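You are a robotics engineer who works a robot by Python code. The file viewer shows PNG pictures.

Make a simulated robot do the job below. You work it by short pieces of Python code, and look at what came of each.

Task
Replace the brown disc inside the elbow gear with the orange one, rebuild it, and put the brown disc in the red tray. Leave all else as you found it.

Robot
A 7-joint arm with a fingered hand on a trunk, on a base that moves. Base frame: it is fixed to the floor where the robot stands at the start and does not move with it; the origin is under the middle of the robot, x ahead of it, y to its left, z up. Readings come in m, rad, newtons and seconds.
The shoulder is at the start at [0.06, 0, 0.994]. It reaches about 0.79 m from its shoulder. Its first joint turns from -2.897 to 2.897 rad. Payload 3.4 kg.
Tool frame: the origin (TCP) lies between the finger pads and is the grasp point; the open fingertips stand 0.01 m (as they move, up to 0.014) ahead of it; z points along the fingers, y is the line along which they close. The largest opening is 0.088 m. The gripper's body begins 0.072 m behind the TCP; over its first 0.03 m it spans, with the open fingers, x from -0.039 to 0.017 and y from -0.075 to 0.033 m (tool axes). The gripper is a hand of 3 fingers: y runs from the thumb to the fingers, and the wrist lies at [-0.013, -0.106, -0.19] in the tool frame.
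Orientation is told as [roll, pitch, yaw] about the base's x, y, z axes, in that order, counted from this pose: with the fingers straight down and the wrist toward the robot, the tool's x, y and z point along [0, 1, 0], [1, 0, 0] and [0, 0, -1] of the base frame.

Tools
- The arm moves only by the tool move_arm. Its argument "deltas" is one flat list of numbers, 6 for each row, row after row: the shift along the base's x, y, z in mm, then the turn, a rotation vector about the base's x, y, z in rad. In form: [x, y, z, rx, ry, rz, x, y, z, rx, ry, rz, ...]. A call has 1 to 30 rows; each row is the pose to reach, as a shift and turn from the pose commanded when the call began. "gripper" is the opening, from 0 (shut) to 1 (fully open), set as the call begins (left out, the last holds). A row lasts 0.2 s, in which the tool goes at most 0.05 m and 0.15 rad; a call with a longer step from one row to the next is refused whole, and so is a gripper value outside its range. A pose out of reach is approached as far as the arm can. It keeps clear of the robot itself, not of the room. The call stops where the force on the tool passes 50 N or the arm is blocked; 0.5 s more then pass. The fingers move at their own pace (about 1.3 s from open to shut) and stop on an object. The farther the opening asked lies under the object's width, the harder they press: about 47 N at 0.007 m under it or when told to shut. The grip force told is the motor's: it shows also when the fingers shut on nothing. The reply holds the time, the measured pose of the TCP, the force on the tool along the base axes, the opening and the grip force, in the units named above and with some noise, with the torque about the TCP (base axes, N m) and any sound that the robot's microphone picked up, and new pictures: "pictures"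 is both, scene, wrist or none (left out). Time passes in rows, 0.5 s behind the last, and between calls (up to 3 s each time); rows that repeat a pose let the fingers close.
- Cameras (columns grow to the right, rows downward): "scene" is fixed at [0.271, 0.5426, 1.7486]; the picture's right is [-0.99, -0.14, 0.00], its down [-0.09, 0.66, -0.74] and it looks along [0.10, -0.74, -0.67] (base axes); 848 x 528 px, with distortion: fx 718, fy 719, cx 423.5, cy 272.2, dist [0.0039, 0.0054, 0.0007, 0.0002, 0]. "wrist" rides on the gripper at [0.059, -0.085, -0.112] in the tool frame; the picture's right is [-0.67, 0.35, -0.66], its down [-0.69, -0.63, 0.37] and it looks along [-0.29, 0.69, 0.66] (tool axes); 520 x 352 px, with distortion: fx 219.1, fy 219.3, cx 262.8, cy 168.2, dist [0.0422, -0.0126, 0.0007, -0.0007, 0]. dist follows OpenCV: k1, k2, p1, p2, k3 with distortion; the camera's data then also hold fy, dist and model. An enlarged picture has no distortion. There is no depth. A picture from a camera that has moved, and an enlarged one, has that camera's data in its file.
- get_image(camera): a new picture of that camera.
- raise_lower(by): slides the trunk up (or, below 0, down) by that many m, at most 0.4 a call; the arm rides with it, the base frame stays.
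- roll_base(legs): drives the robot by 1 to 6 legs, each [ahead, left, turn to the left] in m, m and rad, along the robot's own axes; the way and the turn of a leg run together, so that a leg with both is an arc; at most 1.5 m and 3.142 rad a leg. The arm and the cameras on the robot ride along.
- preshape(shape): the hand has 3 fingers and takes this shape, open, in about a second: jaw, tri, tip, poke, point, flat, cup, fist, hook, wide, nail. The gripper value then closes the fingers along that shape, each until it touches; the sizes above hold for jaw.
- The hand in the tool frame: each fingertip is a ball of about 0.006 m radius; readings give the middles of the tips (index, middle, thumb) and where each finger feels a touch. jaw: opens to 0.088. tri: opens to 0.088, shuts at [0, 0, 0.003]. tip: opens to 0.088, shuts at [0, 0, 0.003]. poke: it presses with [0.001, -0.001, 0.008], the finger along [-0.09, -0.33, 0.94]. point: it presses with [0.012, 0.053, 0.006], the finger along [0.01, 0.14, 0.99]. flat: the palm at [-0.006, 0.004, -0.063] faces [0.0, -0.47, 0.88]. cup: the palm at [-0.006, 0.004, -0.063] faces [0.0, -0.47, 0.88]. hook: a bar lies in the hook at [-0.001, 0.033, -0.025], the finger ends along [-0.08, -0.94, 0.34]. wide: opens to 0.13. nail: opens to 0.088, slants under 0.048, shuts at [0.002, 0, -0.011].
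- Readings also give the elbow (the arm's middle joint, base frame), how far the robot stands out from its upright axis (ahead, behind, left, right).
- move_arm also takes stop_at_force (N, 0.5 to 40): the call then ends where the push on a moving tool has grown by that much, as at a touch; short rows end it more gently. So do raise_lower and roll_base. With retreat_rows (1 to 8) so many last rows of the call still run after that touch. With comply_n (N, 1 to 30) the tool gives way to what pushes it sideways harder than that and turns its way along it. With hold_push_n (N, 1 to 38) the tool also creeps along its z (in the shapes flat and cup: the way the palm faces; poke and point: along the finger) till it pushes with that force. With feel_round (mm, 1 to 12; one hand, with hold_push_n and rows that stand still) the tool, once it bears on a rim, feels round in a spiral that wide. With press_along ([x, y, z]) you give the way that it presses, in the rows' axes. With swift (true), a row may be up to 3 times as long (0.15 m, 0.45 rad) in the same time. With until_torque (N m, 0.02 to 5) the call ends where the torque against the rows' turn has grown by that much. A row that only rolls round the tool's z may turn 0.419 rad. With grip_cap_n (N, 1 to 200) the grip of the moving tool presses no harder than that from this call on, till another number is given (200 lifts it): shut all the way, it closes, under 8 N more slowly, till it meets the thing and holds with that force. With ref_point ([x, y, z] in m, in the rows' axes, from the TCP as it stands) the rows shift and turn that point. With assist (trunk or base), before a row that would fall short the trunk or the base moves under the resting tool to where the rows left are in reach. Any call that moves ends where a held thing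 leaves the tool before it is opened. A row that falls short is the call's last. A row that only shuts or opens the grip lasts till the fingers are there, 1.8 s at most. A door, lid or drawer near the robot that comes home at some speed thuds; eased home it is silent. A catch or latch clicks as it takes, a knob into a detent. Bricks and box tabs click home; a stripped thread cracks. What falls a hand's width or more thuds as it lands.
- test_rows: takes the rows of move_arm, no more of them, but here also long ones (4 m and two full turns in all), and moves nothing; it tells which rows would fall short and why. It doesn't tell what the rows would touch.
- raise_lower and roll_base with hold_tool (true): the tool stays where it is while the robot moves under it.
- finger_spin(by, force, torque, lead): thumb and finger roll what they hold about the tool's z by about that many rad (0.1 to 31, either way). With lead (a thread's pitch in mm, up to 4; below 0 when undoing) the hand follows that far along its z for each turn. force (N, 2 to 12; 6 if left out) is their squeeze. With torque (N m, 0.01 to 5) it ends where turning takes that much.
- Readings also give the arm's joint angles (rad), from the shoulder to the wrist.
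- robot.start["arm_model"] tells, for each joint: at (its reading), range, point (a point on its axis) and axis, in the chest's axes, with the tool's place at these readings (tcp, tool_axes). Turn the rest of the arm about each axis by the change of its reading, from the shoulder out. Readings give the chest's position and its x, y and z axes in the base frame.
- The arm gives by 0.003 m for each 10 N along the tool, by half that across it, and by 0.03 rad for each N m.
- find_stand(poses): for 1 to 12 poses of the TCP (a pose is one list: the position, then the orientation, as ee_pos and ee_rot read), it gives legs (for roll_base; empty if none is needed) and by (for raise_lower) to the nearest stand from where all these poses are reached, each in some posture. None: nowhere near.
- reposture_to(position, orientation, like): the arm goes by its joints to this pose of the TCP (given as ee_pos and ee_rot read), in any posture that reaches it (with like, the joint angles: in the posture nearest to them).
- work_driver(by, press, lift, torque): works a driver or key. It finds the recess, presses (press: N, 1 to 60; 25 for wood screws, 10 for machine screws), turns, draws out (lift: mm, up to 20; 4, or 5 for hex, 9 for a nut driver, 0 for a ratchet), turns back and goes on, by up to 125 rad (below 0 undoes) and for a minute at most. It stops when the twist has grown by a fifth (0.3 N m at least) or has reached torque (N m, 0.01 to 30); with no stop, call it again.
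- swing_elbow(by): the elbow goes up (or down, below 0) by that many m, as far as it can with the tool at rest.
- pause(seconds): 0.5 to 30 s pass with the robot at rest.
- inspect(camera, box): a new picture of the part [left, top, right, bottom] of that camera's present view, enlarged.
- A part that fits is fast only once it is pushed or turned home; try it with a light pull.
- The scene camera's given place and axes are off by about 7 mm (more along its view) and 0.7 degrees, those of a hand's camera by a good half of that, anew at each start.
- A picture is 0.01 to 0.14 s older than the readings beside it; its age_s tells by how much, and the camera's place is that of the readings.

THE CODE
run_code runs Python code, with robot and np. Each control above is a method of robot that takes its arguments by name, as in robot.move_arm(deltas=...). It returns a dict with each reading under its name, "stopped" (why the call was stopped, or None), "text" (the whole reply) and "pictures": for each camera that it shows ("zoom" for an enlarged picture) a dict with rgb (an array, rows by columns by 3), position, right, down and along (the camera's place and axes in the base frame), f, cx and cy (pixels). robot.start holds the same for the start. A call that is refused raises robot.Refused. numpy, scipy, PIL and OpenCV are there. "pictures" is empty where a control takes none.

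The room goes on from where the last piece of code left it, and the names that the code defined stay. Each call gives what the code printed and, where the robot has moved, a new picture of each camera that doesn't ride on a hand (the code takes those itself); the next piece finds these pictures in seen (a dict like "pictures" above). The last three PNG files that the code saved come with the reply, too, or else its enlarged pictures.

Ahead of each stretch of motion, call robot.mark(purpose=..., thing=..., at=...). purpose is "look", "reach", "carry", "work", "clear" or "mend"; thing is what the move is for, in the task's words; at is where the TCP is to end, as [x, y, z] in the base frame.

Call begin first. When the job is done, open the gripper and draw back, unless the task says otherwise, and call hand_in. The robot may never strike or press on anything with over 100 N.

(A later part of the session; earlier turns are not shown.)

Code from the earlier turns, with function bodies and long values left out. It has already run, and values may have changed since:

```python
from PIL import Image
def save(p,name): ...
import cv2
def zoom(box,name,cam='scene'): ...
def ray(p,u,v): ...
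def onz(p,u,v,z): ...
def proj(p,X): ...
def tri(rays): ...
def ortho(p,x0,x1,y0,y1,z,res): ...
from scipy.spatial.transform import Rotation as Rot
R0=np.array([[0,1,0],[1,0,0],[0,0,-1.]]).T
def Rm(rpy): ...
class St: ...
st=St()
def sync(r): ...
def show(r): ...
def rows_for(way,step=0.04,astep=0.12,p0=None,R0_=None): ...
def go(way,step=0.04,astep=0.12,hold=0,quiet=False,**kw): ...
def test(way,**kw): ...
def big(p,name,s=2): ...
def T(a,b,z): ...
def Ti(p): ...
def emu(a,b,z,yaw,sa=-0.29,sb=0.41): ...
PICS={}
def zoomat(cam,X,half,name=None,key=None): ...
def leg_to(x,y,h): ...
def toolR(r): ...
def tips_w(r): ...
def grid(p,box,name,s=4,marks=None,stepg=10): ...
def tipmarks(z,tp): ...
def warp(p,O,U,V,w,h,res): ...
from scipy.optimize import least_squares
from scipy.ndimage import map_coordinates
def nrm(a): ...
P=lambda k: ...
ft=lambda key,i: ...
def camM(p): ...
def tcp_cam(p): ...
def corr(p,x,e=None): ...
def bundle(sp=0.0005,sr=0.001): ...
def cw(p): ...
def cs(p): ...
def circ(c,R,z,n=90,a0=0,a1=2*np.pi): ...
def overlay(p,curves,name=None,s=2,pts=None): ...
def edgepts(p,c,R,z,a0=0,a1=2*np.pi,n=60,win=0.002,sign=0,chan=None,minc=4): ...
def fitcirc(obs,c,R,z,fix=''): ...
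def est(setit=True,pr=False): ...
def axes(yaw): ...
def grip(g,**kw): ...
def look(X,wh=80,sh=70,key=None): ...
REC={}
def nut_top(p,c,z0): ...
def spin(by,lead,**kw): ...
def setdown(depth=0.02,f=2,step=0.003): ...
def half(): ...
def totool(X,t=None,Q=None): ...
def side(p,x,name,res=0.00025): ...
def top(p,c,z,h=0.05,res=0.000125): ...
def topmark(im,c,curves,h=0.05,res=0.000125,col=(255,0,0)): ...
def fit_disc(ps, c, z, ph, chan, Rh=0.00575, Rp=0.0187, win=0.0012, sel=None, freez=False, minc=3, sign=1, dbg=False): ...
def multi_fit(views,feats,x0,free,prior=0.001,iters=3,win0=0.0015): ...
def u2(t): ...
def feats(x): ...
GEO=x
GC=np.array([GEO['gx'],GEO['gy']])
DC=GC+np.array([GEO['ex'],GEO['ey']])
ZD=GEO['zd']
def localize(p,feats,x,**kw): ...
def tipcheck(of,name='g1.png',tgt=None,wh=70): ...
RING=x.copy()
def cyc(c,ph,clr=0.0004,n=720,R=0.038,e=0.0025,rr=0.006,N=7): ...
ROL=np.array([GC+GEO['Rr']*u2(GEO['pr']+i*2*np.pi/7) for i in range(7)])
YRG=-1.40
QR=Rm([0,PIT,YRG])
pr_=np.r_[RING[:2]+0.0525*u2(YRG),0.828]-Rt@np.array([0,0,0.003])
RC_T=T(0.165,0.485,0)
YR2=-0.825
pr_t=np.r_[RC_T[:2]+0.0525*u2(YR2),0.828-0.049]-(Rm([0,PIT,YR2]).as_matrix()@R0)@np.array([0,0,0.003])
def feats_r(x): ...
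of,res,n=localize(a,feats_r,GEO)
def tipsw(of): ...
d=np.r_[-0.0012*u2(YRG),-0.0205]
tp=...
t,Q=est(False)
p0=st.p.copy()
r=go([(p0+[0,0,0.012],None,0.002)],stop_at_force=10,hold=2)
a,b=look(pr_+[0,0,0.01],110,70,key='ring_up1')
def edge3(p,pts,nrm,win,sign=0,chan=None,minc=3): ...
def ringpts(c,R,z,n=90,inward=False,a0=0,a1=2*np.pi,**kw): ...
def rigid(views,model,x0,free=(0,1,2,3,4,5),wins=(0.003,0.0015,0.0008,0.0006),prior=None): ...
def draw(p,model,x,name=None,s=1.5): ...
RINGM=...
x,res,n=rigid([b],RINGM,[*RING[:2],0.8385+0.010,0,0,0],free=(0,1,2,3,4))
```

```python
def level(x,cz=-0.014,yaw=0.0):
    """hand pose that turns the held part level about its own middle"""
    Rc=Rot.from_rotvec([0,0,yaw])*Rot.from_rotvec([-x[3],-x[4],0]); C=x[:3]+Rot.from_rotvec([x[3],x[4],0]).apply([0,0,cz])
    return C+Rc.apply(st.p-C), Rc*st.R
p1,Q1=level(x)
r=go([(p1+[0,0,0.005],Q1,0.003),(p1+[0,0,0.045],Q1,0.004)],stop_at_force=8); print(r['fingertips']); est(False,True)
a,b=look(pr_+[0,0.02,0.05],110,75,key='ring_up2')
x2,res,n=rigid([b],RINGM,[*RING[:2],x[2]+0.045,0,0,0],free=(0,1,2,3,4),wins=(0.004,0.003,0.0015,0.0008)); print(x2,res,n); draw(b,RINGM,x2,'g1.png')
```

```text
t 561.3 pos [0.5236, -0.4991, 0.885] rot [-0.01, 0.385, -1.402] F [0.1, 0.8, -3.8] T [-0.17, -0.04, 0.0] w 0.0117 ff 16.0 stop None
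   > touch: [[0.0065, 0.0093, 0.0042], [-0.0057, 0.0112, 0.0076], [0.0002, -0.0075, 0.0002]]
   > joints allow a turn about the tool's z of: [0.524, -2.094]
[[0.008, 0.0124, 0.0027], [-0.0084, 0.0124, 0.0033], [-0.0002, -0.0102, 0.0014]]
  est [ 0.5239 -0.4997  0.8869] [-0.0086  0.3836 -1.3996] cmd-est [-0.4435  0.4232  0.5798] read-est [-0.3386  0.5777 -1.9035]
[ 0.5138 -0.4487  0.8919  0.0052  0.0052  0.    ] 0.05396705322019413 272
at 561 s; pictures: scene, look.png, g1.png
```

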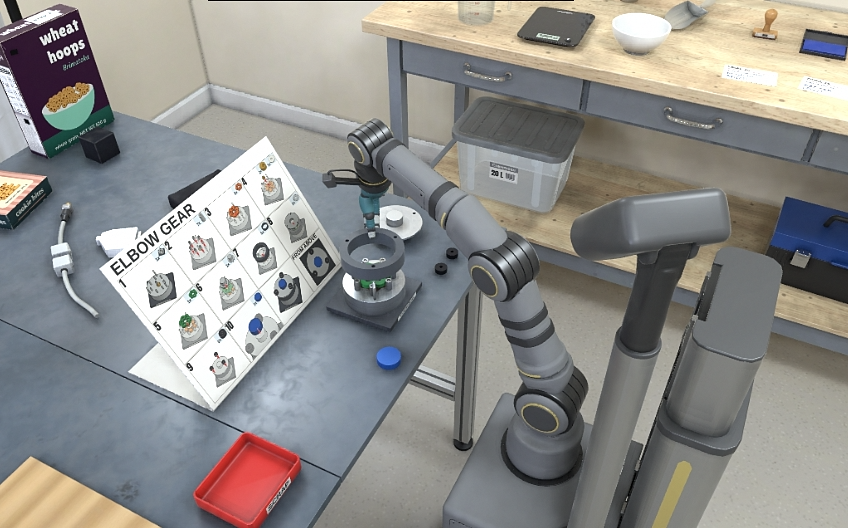

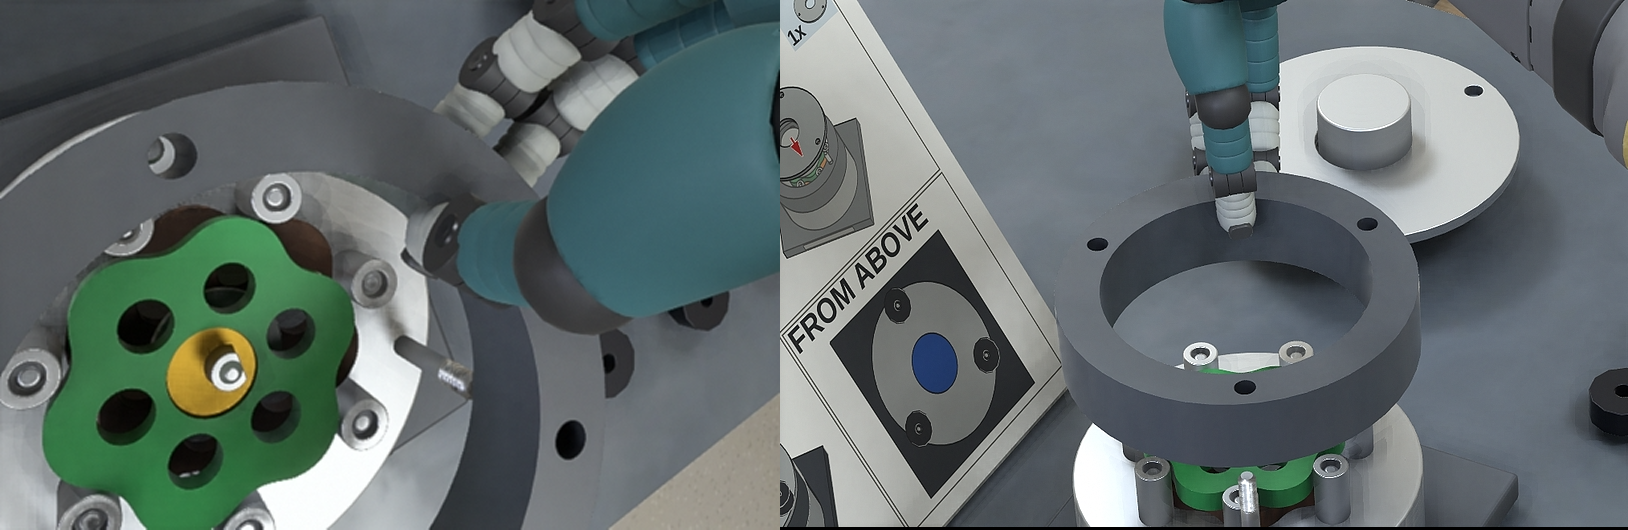

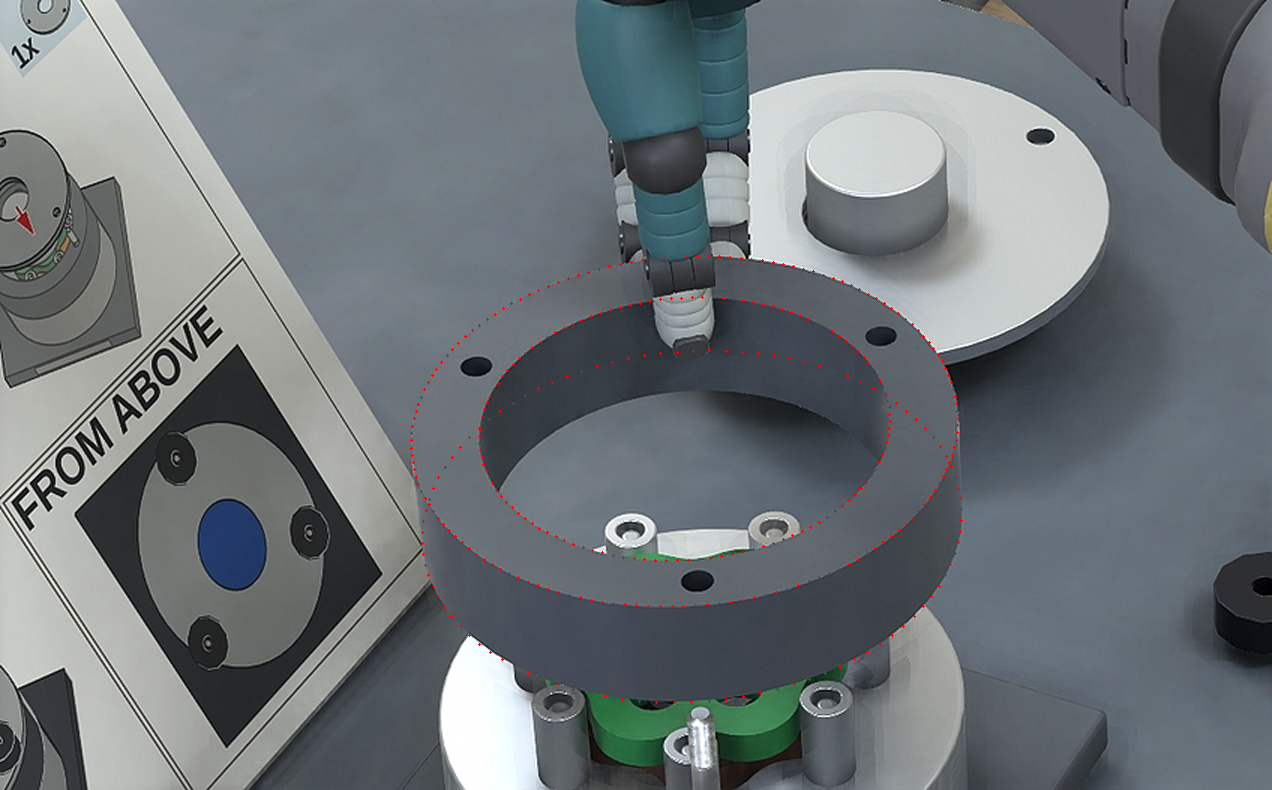

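```python
def part_to(x,c,yaw=0.0,lev=True):
    """hand pose that brings the held part's origin x[:3] to c, turned by yaw"""
    Rc=Rot.from_rotvec([0,0,yaw])*(Rot.from_rotvec([-x[3],-x[4],0]) if lev else Rot.identity())
    return np.array(c)+Rc.apply(st.p-x[:3]), Rc*st.R
dy=YR2-YRG
w1=part_to(x2,np.r_[x2[:2]*0.85+RC_T[:2]*0.15,0.897],dy*0.15); w2=part_to(x2,np.r_[x2[:2]*0.1+RC_T[:2]*0.9,0.893],dy*0.9); w3=part_to(x2,np.r_[RC_T[:2],0.865],dy); w4=part_to(x2,np.r_[RC_T[:2],0.815],dy); w5=part_to(x2,np.r_[RC_T[:2],0.799],dy)
r=go([(*w1,0.013),(*w2,0.022),(*w3,0.02),(*w4,0.02),(*w5,0.008)]); est(False,True)
a,b=look(np.r_[RC_T[:2],0.8],130,75,key='ring_over')
x3,res,n=rigid([b],RINGM,[*RC_T[:2],0.799,0,0,0],free=(0,1,2,3,4),wins=(0.004,0.003,0.0015,0.0008)); print(x3,res,n)
t,Q,r=setdown(0.016,f=3,step=0.002); REC['ring_put']=(t.copy(),Q)
a,b=look(np.r_[RC_T[:2],0.79],130,75,key='ring_down')
x4,res,n=rigid([b],RINGM,[*x3[:2],0.7895,0,0,0],free=(0,1,2,3,4),wins=(0.004,0.003,0.0015,0.0008)); print(x4,res,n)
z=cs(zoomat('scene',[*GC,0.82],70,'g1.png')); PICS['s_open2']=z
```

```text
t 565.9 pos [0.6093, -0.3344, 0.7925] rot [-0.004, 0.377, -0.825] F [0.6, 0.2, -2.9] T [-0.13, -0.13, 0.01] w 0.0116 ff 16.2 stop None
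   > touch: [[0.0072, 0.0097, 0.0032], [-0.0052, 0.0108, 0.0081], [-0.0004, -0.0072, 0.0002]]
   > joints allow a turn about the tool's z of: [1.047, -2.269]
  est [ 0.6095 -0.3324  0.7931] [-0.0019  0.3796 -0.8243] cmd-est [ 0.3733 -0.8288  1.7993] read-est [-0.1941 -1.9747 -0.5781]
[ 0.5736 -0.2958  0.7987 -0.0063 -0.0066  0.    ] 0.03930201473306694 297
t 568.1 pos [0.6108, -0.3363, 0.7797] rot [-0.006, 0.381, -0.825] F [0.1, 1.1, -1.3] T [-0.09, -0.09, -0.01] w 0.0118 ff 16.0 stop stopped in row 8: the force on the tool changed by as much as was asked; the commanded pose now lies on the row's line, as far along as the tool got
   > touch: [[0.0074, 0.0081, 0.0041], [-0.0037, 0.0101, 0.0081], [0.0003, -0.0064, 0.0004]]
   > joints allow a turn about the tool's z of: [1.047, -2.269]
   > stopped in row 8: the force on the tool changed by as much as was asked; the commanded pose now lies on the row's line, as far along as the tool got
  est [ 0.6103 -0.3341  0.7815] [-0.0028  0.3792 -0.8229] cmd-est [ 0.5333 -2.2172 -1.8474] read-est [ 0.5333 -2.2172 -1.8474]
[ 0.5727 -0.2971  0.7873 -0.0013 -0.0021  0.    ] 0.04193291137155608 294
at 568 s; pictures: scene, look.png, g1.png
```

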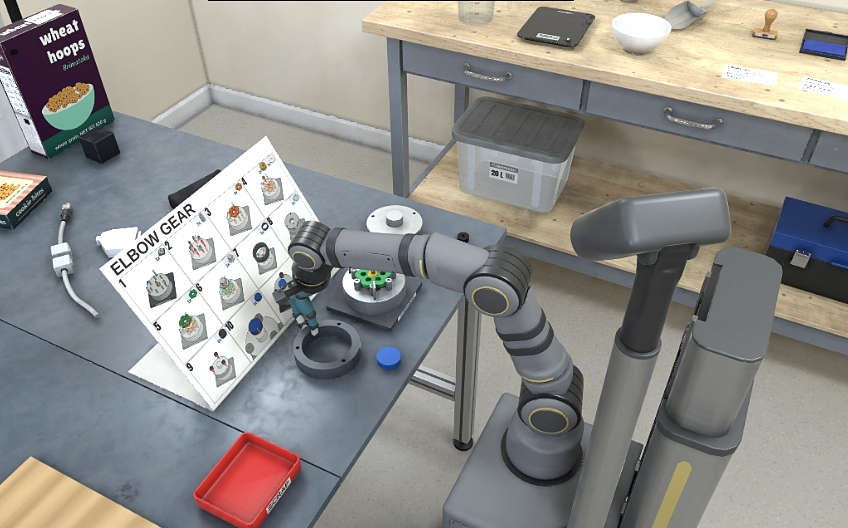

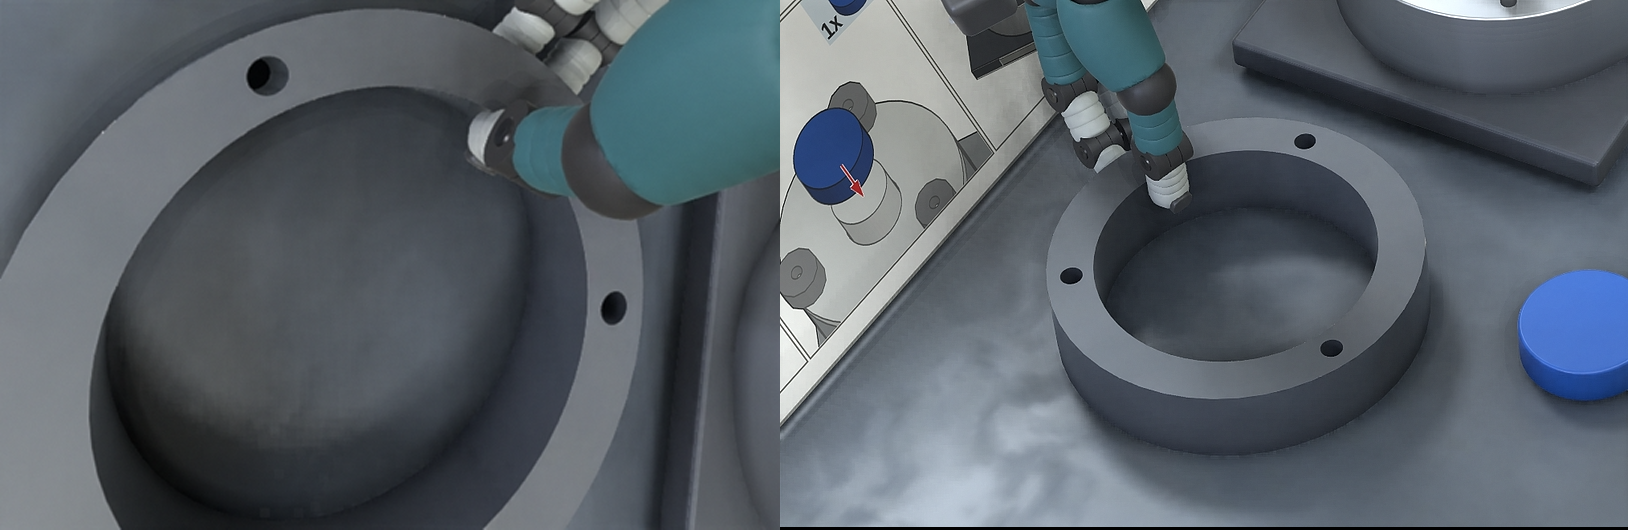

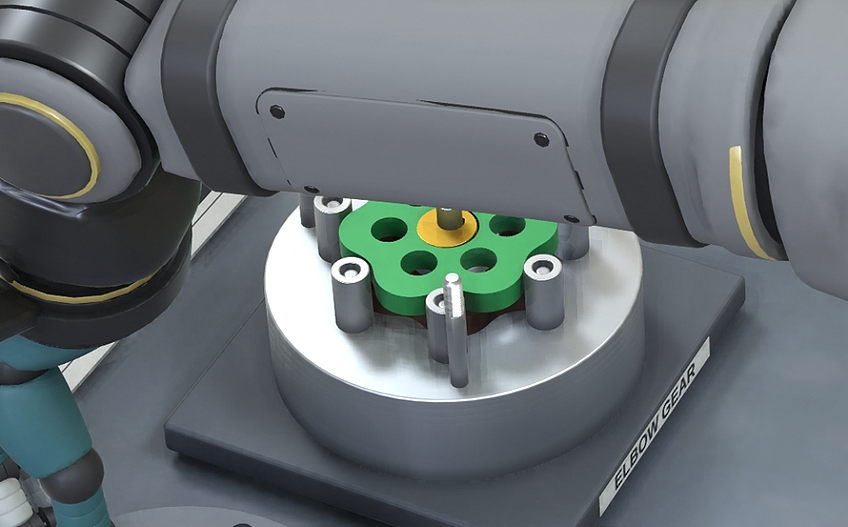

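```python
STUDS=np.array([GC+0.052*u2(-0.2967+i*2*np.pi/3) for i in range(3)])
def pairs(dc,ph,minr=0.0015,top_n=8):
    prof,nn=cyc(dc,ph); balls=prof+0.0062*nn
    clr=np.min(np.linalg.norm(balls[:,None]-ROL[None],axis=2),1)-0.0122
    idx=np.where(clr>minr)[0]; out=[]
    for i in idx:
        for j in idx:
            d=prof[i]-prof[j]; L=np.linalg.norm(d)
            if L<0.055 or d[0]*np.cos(-0.5)+d[1]*np.sin(-0.5)<0: continue
            d=d/L; a1_=np.arctan2(d[0]*nn[i,1]-d[1]*nn[i,0],d@nn[i]); a2_=np.arctan2(-d[0]*nn[j,1]+d[1]*nn[j,0],-d@nn[j])
            off=d[0]*(dc-prof[j])[1]-d[1]*(dc-prof[j])[0]
            sc=min(np.min(np.linalg.norm(STUDS-(balls[i]+0.004*d),axis=1)),np.min(np.linalg.norm(STUDS-(balls[j]-0.004*d),axis=1)))-0.0105
            out.append((max(abs(a1_),abs(a2_))+abs(off)*25-min(clr[i],clr[j],0.003)*40,i,j,a1_,a2_,off,L,np.arctan2(d[1],d[0]),clr[i],clr[j],sc,balls[i],balls[j]))
    out.sort(key=lambda o:o[0]); res=[]
    for o in out:
        if all(abs(o[7]-q[7])>0.2 for q in res): res.append(o)
    for o in res[:top_n]: print('cost %.2f i %d j %d dev %.2f %.2f off %.1f L %.1f yaw %.3f clr %.1f %.1f stud %.1f'%(o[0],o[1],o[2],o[3],o[4],o[5]*1e3,o[6]*1e3,o[7],o[8]*1e3,o[9]*1e3,o[10]*1e3),o[11]-GC,o[12]-GC)
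    return res
print('green'); PG=pairs(DC,GEO['pd'])
BC=2*GC-DC
print('brown'); PB=pairs(BC,GEO['pd'])
a=PICS['ring_up2'][0]; im=top(a,GC,0.820); topmark(im,GC,[cyc(BC,GEO['pd'])[0][::4]]); Image.fromarray(im).save('g1.png')
```

```text
green
cost 0.09 i 535 j 227 dev -0.02 0.02 off 7.3 L 61.3 yaw -1.192 clr 2.7 2.8 stud 4.6 [ 0.0066 -0.0325] [-0.0207  0.036 ]
cost 0.15 i 622 j 338 dev 0.01 -0.01 off 10.6 L 62.5 yaw -0.329 clr 4.0 3.1 stud 3.9 [ 0.0327 -0.0197] [-0.0382  0.0045]
cost 0.19 i 2 j 350 dev 0.09 -0.21 off -1.9 L 67.8 yaw 0.157 clr 1.9 1.7 stud 17.1 [0.04   0.0111] [-0.0392 -0.0006]
cost 0.27 i 541 j 133 dev 0.17 0.01 off -6.5 L 61.4 yaw -1.586 clr 1.6 1.8 stud 9.6 [ 0.0077 -0.0322] [0.0077 0.0416]
cost 0.27 i 13 j 447 dev -0.11 -0.13 off 10.5 L 62.1 yaw 0.630 clr 5.0 3.0 stud 3.0 [0.0381 0.0159] [-0.0229 -0.0267]
cost 0.29 i 616 j 244 dev 0.30 0.01 off -1.8 L 67.4 yaw -0.761 clr 1.7 1.6 stud 7.4 [ 0.0317 -0.022 ] [-0.0272  0.0314]
cost 0.52 i 451 j 112 dev -0.52 -0.04 off 2.9 L 66.0 yaw -2.060 clr 1.7 1.8 stud 4.0 [-0.0222 -0.0279] [0.0172 0.039 ]
cost 0.58 i 112 j 447 dev -0.03 -0.57 off -3.3 L 65.5 yaw 1.069 clr 1.8 3.0 stud 3.7 [0.0172 0.039 ] [-0.0229 -0.0267]
brown
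cost 0.07 i 535 j 226 dev -0.01 -0.00 off 7.2 L 61.3 yaw -1.197 clr 4.2 4.6 stud 8.8 [ 0.0052 -0.0373] [-0.0216  0.0313]
cost 0.10 i 16 j 426 dev 0.04 -0.03 off 7.1 L 61.3 yaw 0.554 clr 2.9 3.2 stud 0.0 [0.036  0.0122] [-0.0266 -0.0266]
cost 0.21 i 543 j 127 dev 0.12 -0.12 off -7.8 L 61.2 yaw -1.604 clr 3.6 2.7 stud 12.8 [ 0.0067 -0.037 ] [0.0091 0.0365]
cost 0.22 i 652 j 339 dev 0.11 -0.12 off 6.8 L 61.2 yaw -0.200 clr 1.5 1.7 stud 2.9 [ 0.0324 -0.0153] [-0.0396 -0.0007]
cost 0.33 i 117 j 418 dev 0.19 -0.18 off -8.1 L 61.1 yaw 0.973 clr 1.9 1.6 stud 0.2 [0.0137 0.0352] [-0.0275 -0.0254]
cost 0.54 i 13 j 339 dev 0.36 -0.48 off -5.1 L 66.0 yaw 0.162 clr 1.7 1.7 stud 17.9 [0.0367 0.0111] [-0.0396 -0.0007]
cost 0.62 i 448 j 117 dev -0.58 0.07 off 4.0 L 65.6 yaw -2.045 clr 1.5 1.9 stud 1.6 [-0.0241 -0.0319] [0.0137 0.0352]
cost 0.63 i 628 j 233 dev 0.57 -0.26 off -5.1 L 65.6 yaw -0.768 clr 1.7 1.6 stud 7.3 [ 0.0319 -0.0222] [-0.0245  0.0299]
at 568 s; pictures: g1.png
```

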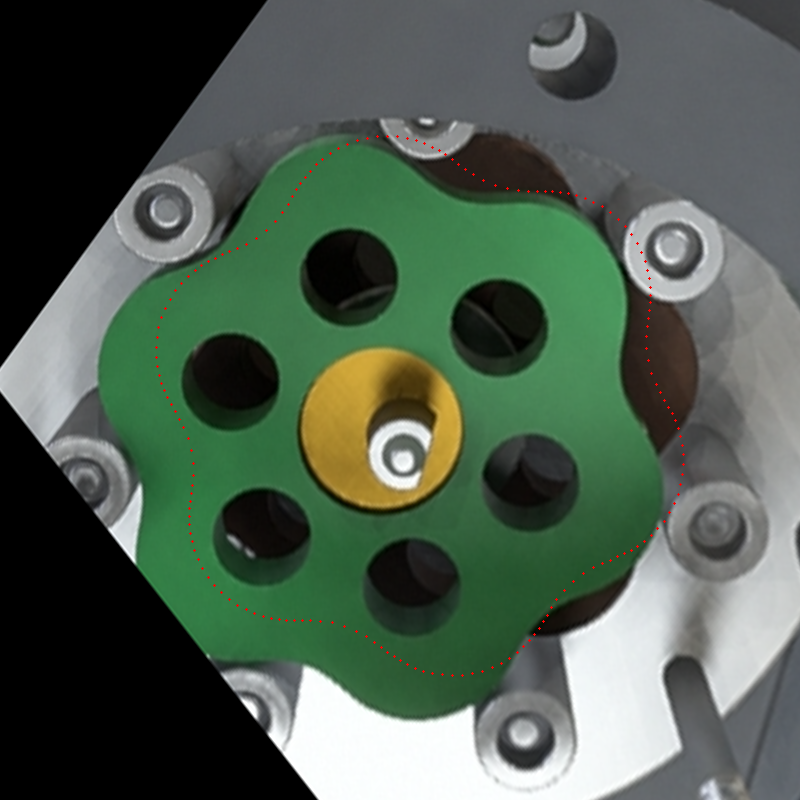

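```python
print('brown'); PB=pairs(BC,GEO['pd']+np.pi/6)
robot.mark(purpose='clear',thing='ring',at=list(t+[0,0,0.1]))
grip(0.28)
g=PG[2]; YG=g[7]; pg=np.r_[(g[11]+g[12])/2,0.8295]; print(pg,YG)
t=st.p.copy(); Q=st.R
robot.mark(purpose='reach',thing='green disc',at=list(pg))
r=go([(t+[0,0,0.025],None,0.0125),(t+[-0.01,0,0.085],[0,0.25,-0.6]),(np.r_[(t[:2]+2*pg[:2])/3,0.88],[0,0.05,-0.1]),(pg+[0,0,0.042],YG)])
r=robot.preshape(shape='tip'); st.r=r
r=go([(pg+[0,0,0.014],YG,0.007)],gripper=0.83); print(r['fingertips']); est(False,True)
a,b=look([*GC,0.835],100,70,key='green_pre')
G2=dict(GEO)
xg,offs,res,n=multi_fit([(b,False),(a,True)],feats,G2,['ex','ey','pd']); print({k:round(float(xg[k]),5) for k in ('ex','ey','pd')},offs*1000,res,n)
tp=tipcheck(offs[1],wh=110); print(tp[[0,2],:2]-GC,tp[:,2],'want',g[11]-GC,g[12]-GC)
```

```text
brown
cost 0.07 i 65 j 374 dev 0.01 0.00 off -7.2 L 61.3 yaw 1.062 clr 4.1 3.0 stud -0.3 [0.0099 0.0314] [-0.0259 -0.0331]
cost 0.11 i 375 j 66 dev 0.02 -0.03 off 7.2 L 61.3 yaw -2.068 clr 2.5 4.3 stud 0.2 [-0.0255 -0.0333] [0.0097 0.0315]
cost 0.15 i 468 j 55 dev 0.03 -0.02 off -7.5 L 61.3 yaw -1.711 clr 1.7 2.2 stud 18.2 [ 0.0015 -0.0422] [0.0116 0.0308]
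cost 0.16 i 698 j 262 dev -0.01 0.01 off -10.6 L 62.5 yaw 0.194 clr 3.0 3.0 stud 22.8 [0.034  0.0152] [-0.0394  0.0007]
cost 0.16 i 597 j 248 dev -0.10 0.18 off 1.8 L 67.9 yaw -0.306 clr 1.9 1.6 stud -1.1 [ 0.0369 -0.0168] [-0.0397  0.0069]
cost 0.24 i 585 j 149 dev 0.09 0.09 off -10.7 L 62.3 yaw -0.791 clr 3.7 3.0 stud 5.3 [ 0.034  -0.0215] [-0.0193  0.0307]
cost 0.35 i 701 j 356 dev -0.36 0.00 off 2.3 L 67.2 yaw 0.614 clr 1.8 1.6 stud -4.2 [0.0337 0.0164] [-0.0322 -0.0274]
cost 0.44 i 489 j 145 dev 0.07 0.45 off 2.3 L 66.4 yaw -1.226 clr 1.7 1.5 stud 6.5 [ 0.0112 -0.0407] [-0.0182  0.0319]
t 569.3 pos [0.6101, -0.3342, 0.7804] rot [-0.005, 0.384, -0.824] F [0.5, -0.2, -0.6] T [0.0, 0.0, 0.02] w 0.0262 ff 0.1 stop None
   > mean force: [0.1, -0.23, -0.32]
   > joints allow a turn about the tool's z of: [1.047, -2.269]
   tips [[0.008, 0.0187, 0.003], [-0.0069, 0.0182, 0.0033], [-0.0012, -0.0189, 0.0026]]
[ 0.5148 -0.4423  0.8295] 0.1573927062402064
t 573.1 pos [0.5159, -0.4427, 0.8713] rot [-0.003, 0.003, 0.152] F [0.3, 0.2, -0.3] T [0.0, -0.05, -0.04] w 0.0268 ff 0.1 stop None
   > joints allow a turn about the tool's z of: [2.618, -1.222]
t 575.4 pos [0.5126, -0.4433, 0.8429] rot [-0.003, 0.003, 0.152] F [-1.1, 1.7, -0.5] T [0.02, -0.01, 0.0] w 0.0749 ff 15.8 stop None
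   > joints allow a turn about the tool's z of: [2.793, -1.396]
[[0.0003, 0.0292, 0.0055], [-0.0086, -0.0035, -0.0425], [-0.0003, -0.0311, 0.0047]]
  est [ 0.5135 -0.4424  0.8433] [-0.0026  0.0042  0.152 ] cmd-est [1.2788 0.0608 0.1995] read-est [-0.9356 -0.8911 -0.4005]
{'ex': -0.00013, 'ey': 0.00291, 'pd': 0.19893} [[ 0.     -0.      0.    ]
 [ 0.3403  0.4739 -1.5346]] 0.03765842887442153 [320 256]
[[ 0.0283  0.0104]
 [-0.0312  0.0006]] [0.8361 0.8843 0.8372] want [0.04   0.0111] [-0.0392 -0.0006]
at 575 s; pictures: scene, look.png, g1.png
```

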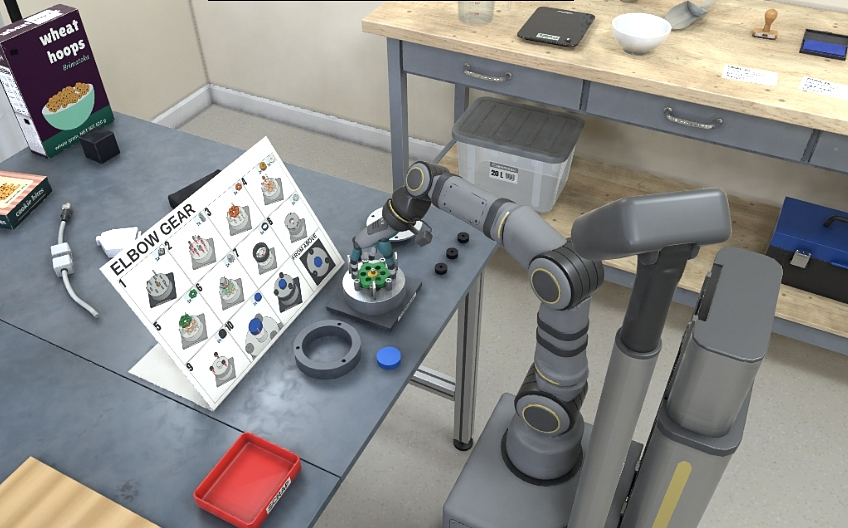

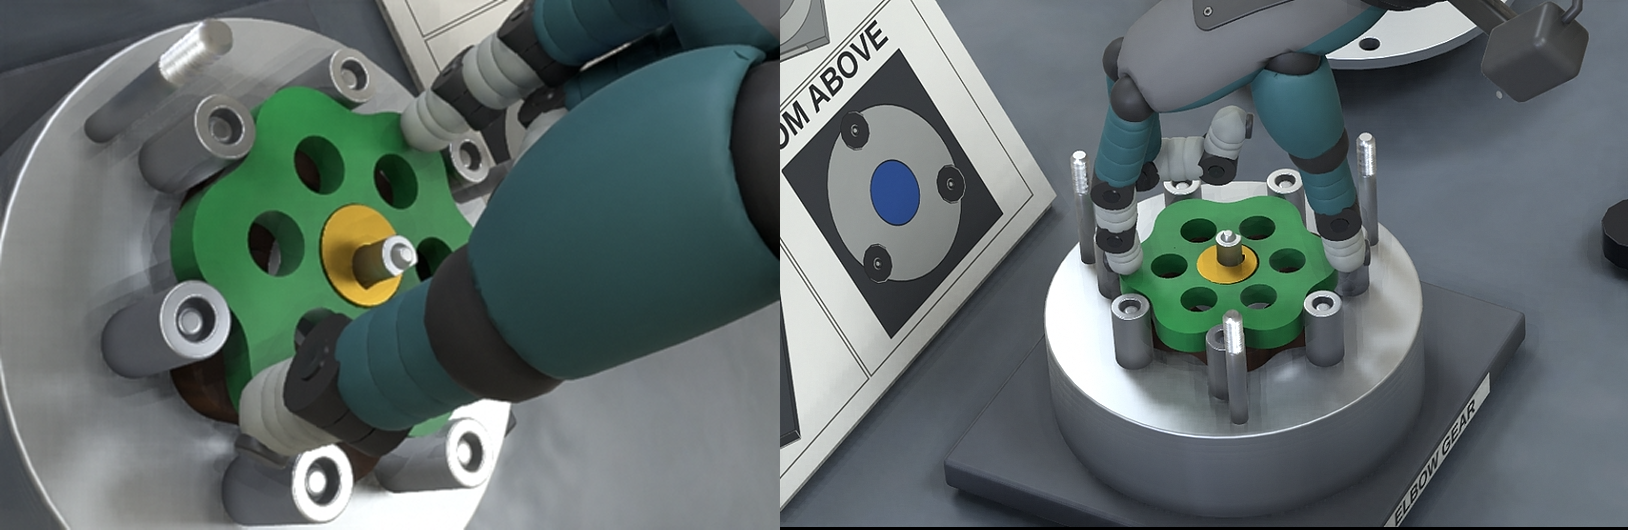

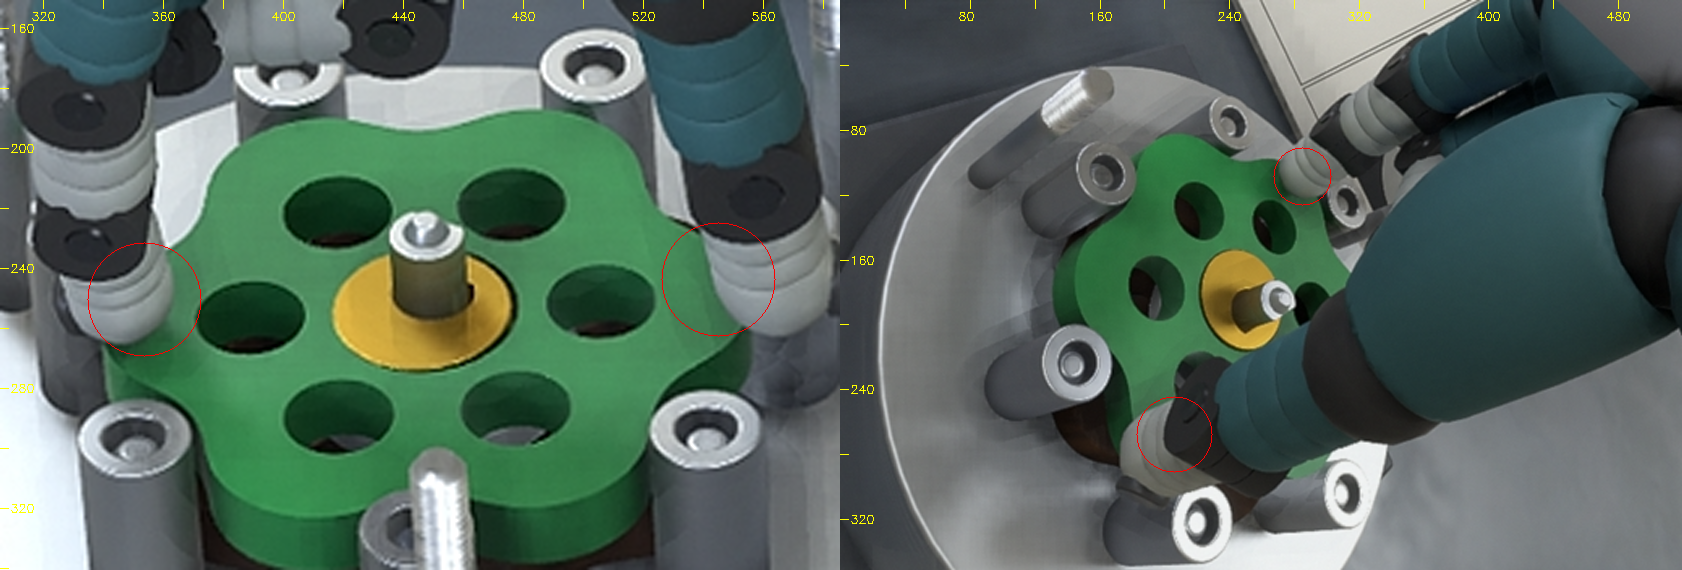

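```python
r=robot.pause(seconds=0.5); st.r=r; show(r); print(r['fingertips']); est(False,True)
a,b=look([*GC,0.835],100,70,key='green_pre')
xg,offs,res,n=multi_fit([(b,False),(a,True)],feats,G2,['ex','ey','pd']); print({k:round(float(xg[k]),5) for k in ('ex','ey','pd')},offs*1000,res,n)
tp=tipcheck(offs[1],wh=110); print(tp[[0,2],:2]-GC,tp[:,2],'want',g[11]-GC,g[12]-GC)
```

```text
t 575.9 pos [0.5134, -0.4421, 0.8419] rot [-0.003, 0.003, 0.152] F [-0.6, 0.1, 0.2] T [0.02, 0.0, 0.0] w 0.0701 ff 0.1 stop None
   > mean force: [0.65, 0.15, 0.02]
[[0.0004, 0.0409, 0.0024], [-0.0076, -0.0031, -0.0402], [-0.0003, -0.0415, 0.003]]
  est [ 0.5139 -0.4423  0.8431] [-0.0019  0.0038  0.1527] cmd-est [ 0.9171 -0.0912  0.4105] read-est [-0.4972  0.1569 -1.1895]
{'ex': -0.00013, 'ey': 0.00291, 'pd': 0.19923} [[ 0.     -0.      0.    ]
 [ 0.6137  0.9529 -1.4111]] 0.0363163534268093 [319 266]
[[ 0.0405  0.0129]
 [-0.0409 -0.0003]] [0.8391 0.8819 0.8388] want [0.04   0.0111] [-0.0392 -0.0006]
at 576 s; pictures: scene, look.png, g1.png
```

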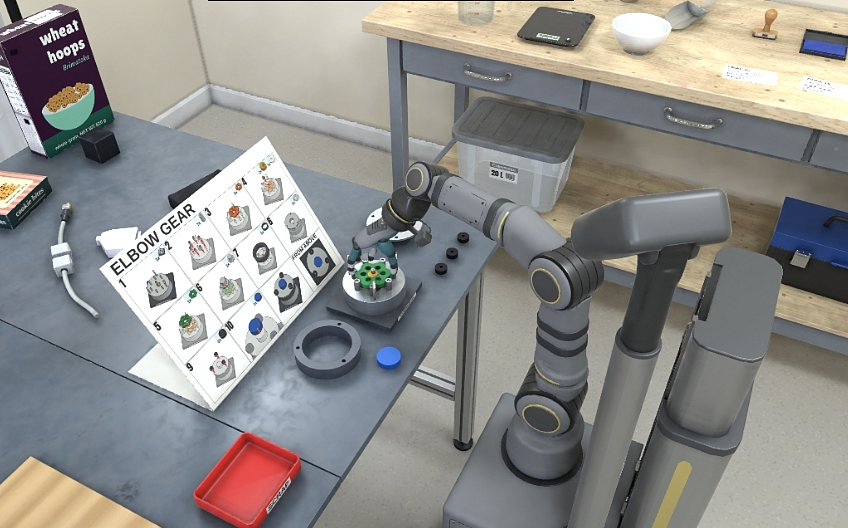

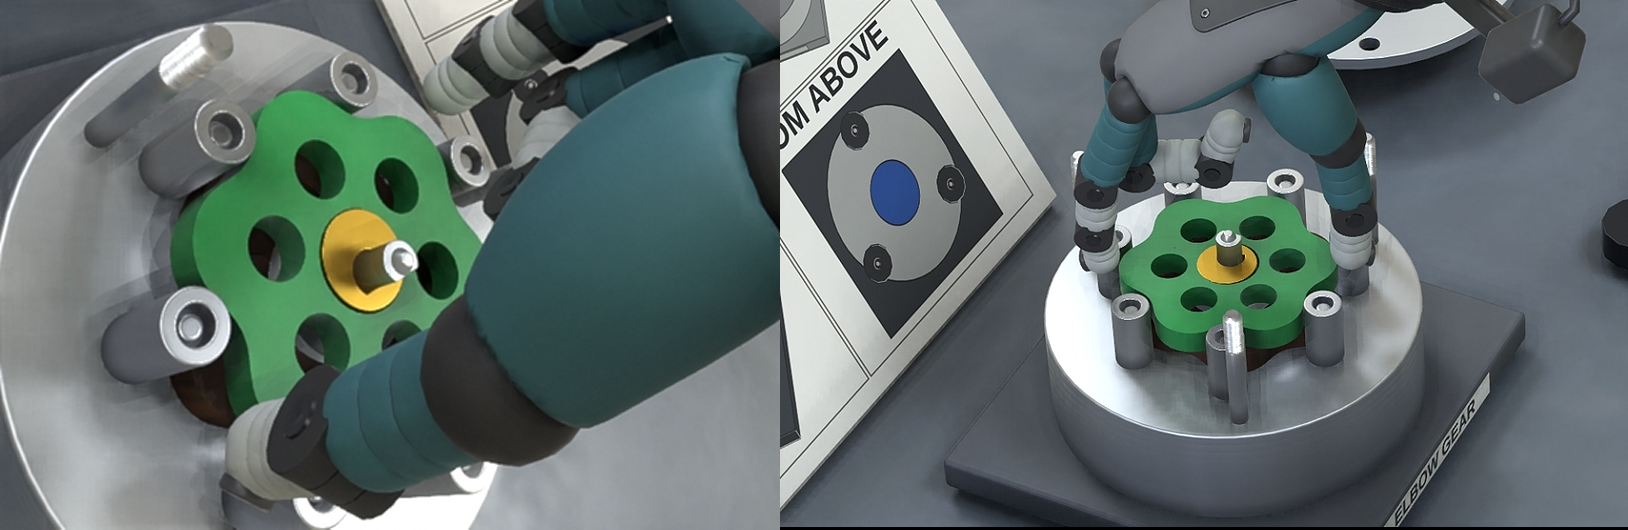

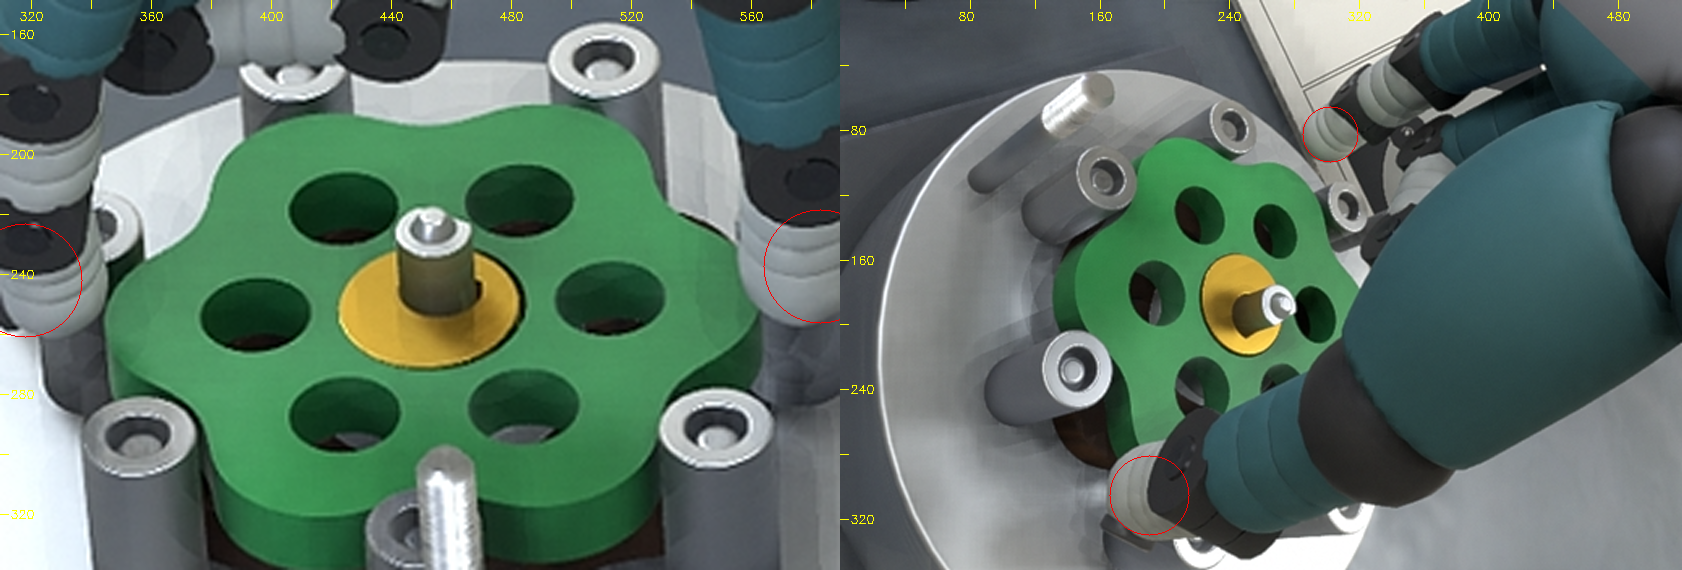

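```python
p0=st.p.copy()
r=go([(p0+[0,-0.0005,0],None),(p0+[0,-0.0005,-0.0005],None),(p0+[0,-0.0005,-0.0122],None,0.002)],gripper=0.88,stop_at_force=3); print(r['fingertips']); est(False,True)
if not r['stopped']:
    r=grip(0.0,grip_cap_n=6); est(False,True)
a,b=look([*GC,0.83],100,70,key='green_grip')
xg,offs,res,n=multi_fit([(b,False),(a,True)],feats,xg,['ex','ey','pd']); print({k:round(float(xg[k]),5) for k in ('ex','ey','pd')},offs*1000,res,n)
tp=tipsw(offs[1]); print(tp[[0,2],:2]-GC,tp[:,2])
```

```text
t 578.1 pos [0.5149, -0.4426, 0.8299] rot [-0.003, 0.003, 0.152] F [0.7, -0.2, 0.0] T [0.02, -0.01, 0.01] w 0.0765 ff 0.0 stop None
   > joints allow a turn about the tool's z of: [2.793, -1.396]
[[-0.0005, 0.0447, 0.0033], [-0.0076, -0.0031, -0.0402], [0.0001, -0.0467, 0.0014]]
  est [ 0.5148 -0.4425  0.8302] [-0.0014  0.0029  0.1518] cmd-est [-0.0318 -0.3694  1.0613] read-est [ 0.0539 -0.1213 -0.3387]
t 579.1 pos [0.5148, -0.4425, 0.8299] rot [-0.003, 0.003, 0.152] F [-0.4, 0.5, 0.2] T [-0.02, 0.03, -0.02] w 0.0648 ff 5.9 stop None
   > mean force: [-0.12, -0.22, 0.01]
   > touch: [[-0.0013, 0.0334, 0.0041], -, [-0.0006, -0.0333, 0.0022]]
   > joints allow a turn about the tool's z of: [2.793, -1.396]
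   tips [[0.0001, 0.038, 0.0037], [-0.0076, -0.0031, -0.0402], [-0.0002, -0.0366, 0.0028]]
  est [ 0.5148 -0.4424  0.8303] [-0.0018  0.0028  0.1518] cmd-est [ 0.0545 -0.4329  1.0351] read-est [ 0.0402 -0.0849 -0.3649]
{'ex': 0.00098, 'ey': 0.00262, 'pd': 0.1973} [[ 0.     -0.      0.    ]
 [ 0.3248  0.8711 -0.6014]] 0.0700000011233737 [308 253]
[[ 0.0382  0.0119]
 [-0.0355  0.0003]] [0.8259 0.8699 0.827 ]
at 579 s; pictures: scene, look.png
```

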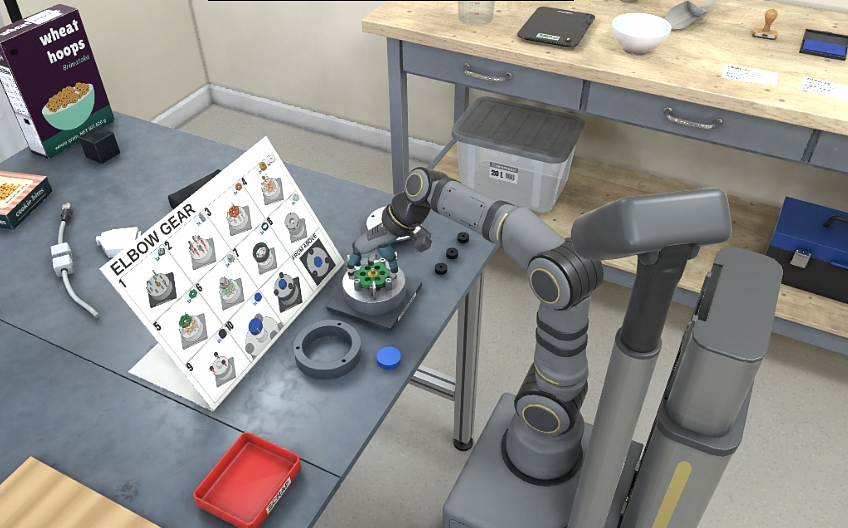

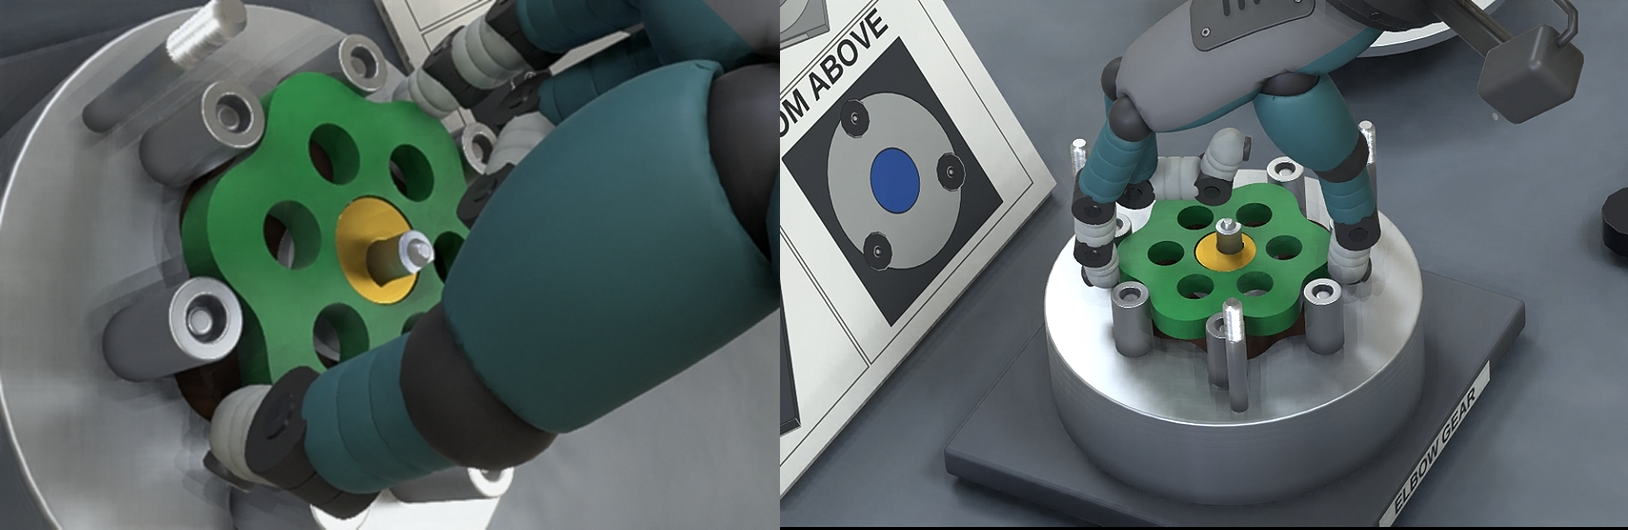

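```python
t,Q=est(False); REC['green_pick']=(t.copy(),Q,st.p.copy(),st.R,st.r['fingertips'])
GT=T(0.19,0.615,0)
robot.mark(purpose='carry',thing='green disc',at=[*GT[:2],0.769])
p0=st.p.copy()
r=go([(p0+[0,0,0.012],None,0.002),(p0+[0,0,0.02],None,0.004)],stop_at_force=4); print(r['fingertips']); est(False,True)
a,b=look([*GC,0.84],100,70,key='green_up')
def discmodel(holeph,chan,thick=0.009):
    prof,nn=cyc([0,0],0,n=150); z=np.zeros((150,1))
    M=[(np.hstack([prof,z]),np.hstack([nn,z]),dict(chan=chan,minc=3))]
    for i in range(6): M.append(ringpts(0.01847*u2(holeph+i*np.pi/3),0.00573,0,30,chan=chan,sign=1,minc=3))
    return M
GREEN=discmodel(0,[0,1,0])
xa=rigid([a],GREEN,[*DC,ZD+0.02,0,0,0.197],wins=(0.002,0.0012,0.0007)); xb=rigid([b],GREEN,[*DC,ZD+0.02,0,0,0.197],wins=(0.002,0.0012,0.0007)); print(xa,'\n',xb)
```

```text
t 581.2 pos [0.5134, -0.4423, 0.8505] rot [-0.003, 0.003, 0.152] F [-0.9, -0.1, 0.2] T [0.0, 0.0, 0.01] w 0.0648 ff 6.4 stop None
   > touch: [[-0.0005, 0.0331, 0.0045], -, [-0.0002, -0.0333, 0.0015]]
   > joints allow a turn about the tool's z of: [2.793, -1.222]
[[0.0001, 0.038, 0.0037], [-0.0083, -0.0021, -0.0492], [-0.0002, -0.0366, 0.0028]]
  est [ 0.5136 -0.4414  0.8509] [-0.0023  0.0036  0.152 ] cmd-est [ 1.2167 -1.48    0.3649] read-est [-0.1976 -0.932  -0.4351]
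(array([ 0.5137, -0.4454,  0.8522,  0.0074,  0.0065,  0.1898]), 0.0392176995695848, 199) 
 (array([ 0.5152, -0.4463,  0.8505,  0.0063,  0.0039,  0.1919]), 0.0369176784046632, 295)
at 581 s; pictures: scene, look.png
```

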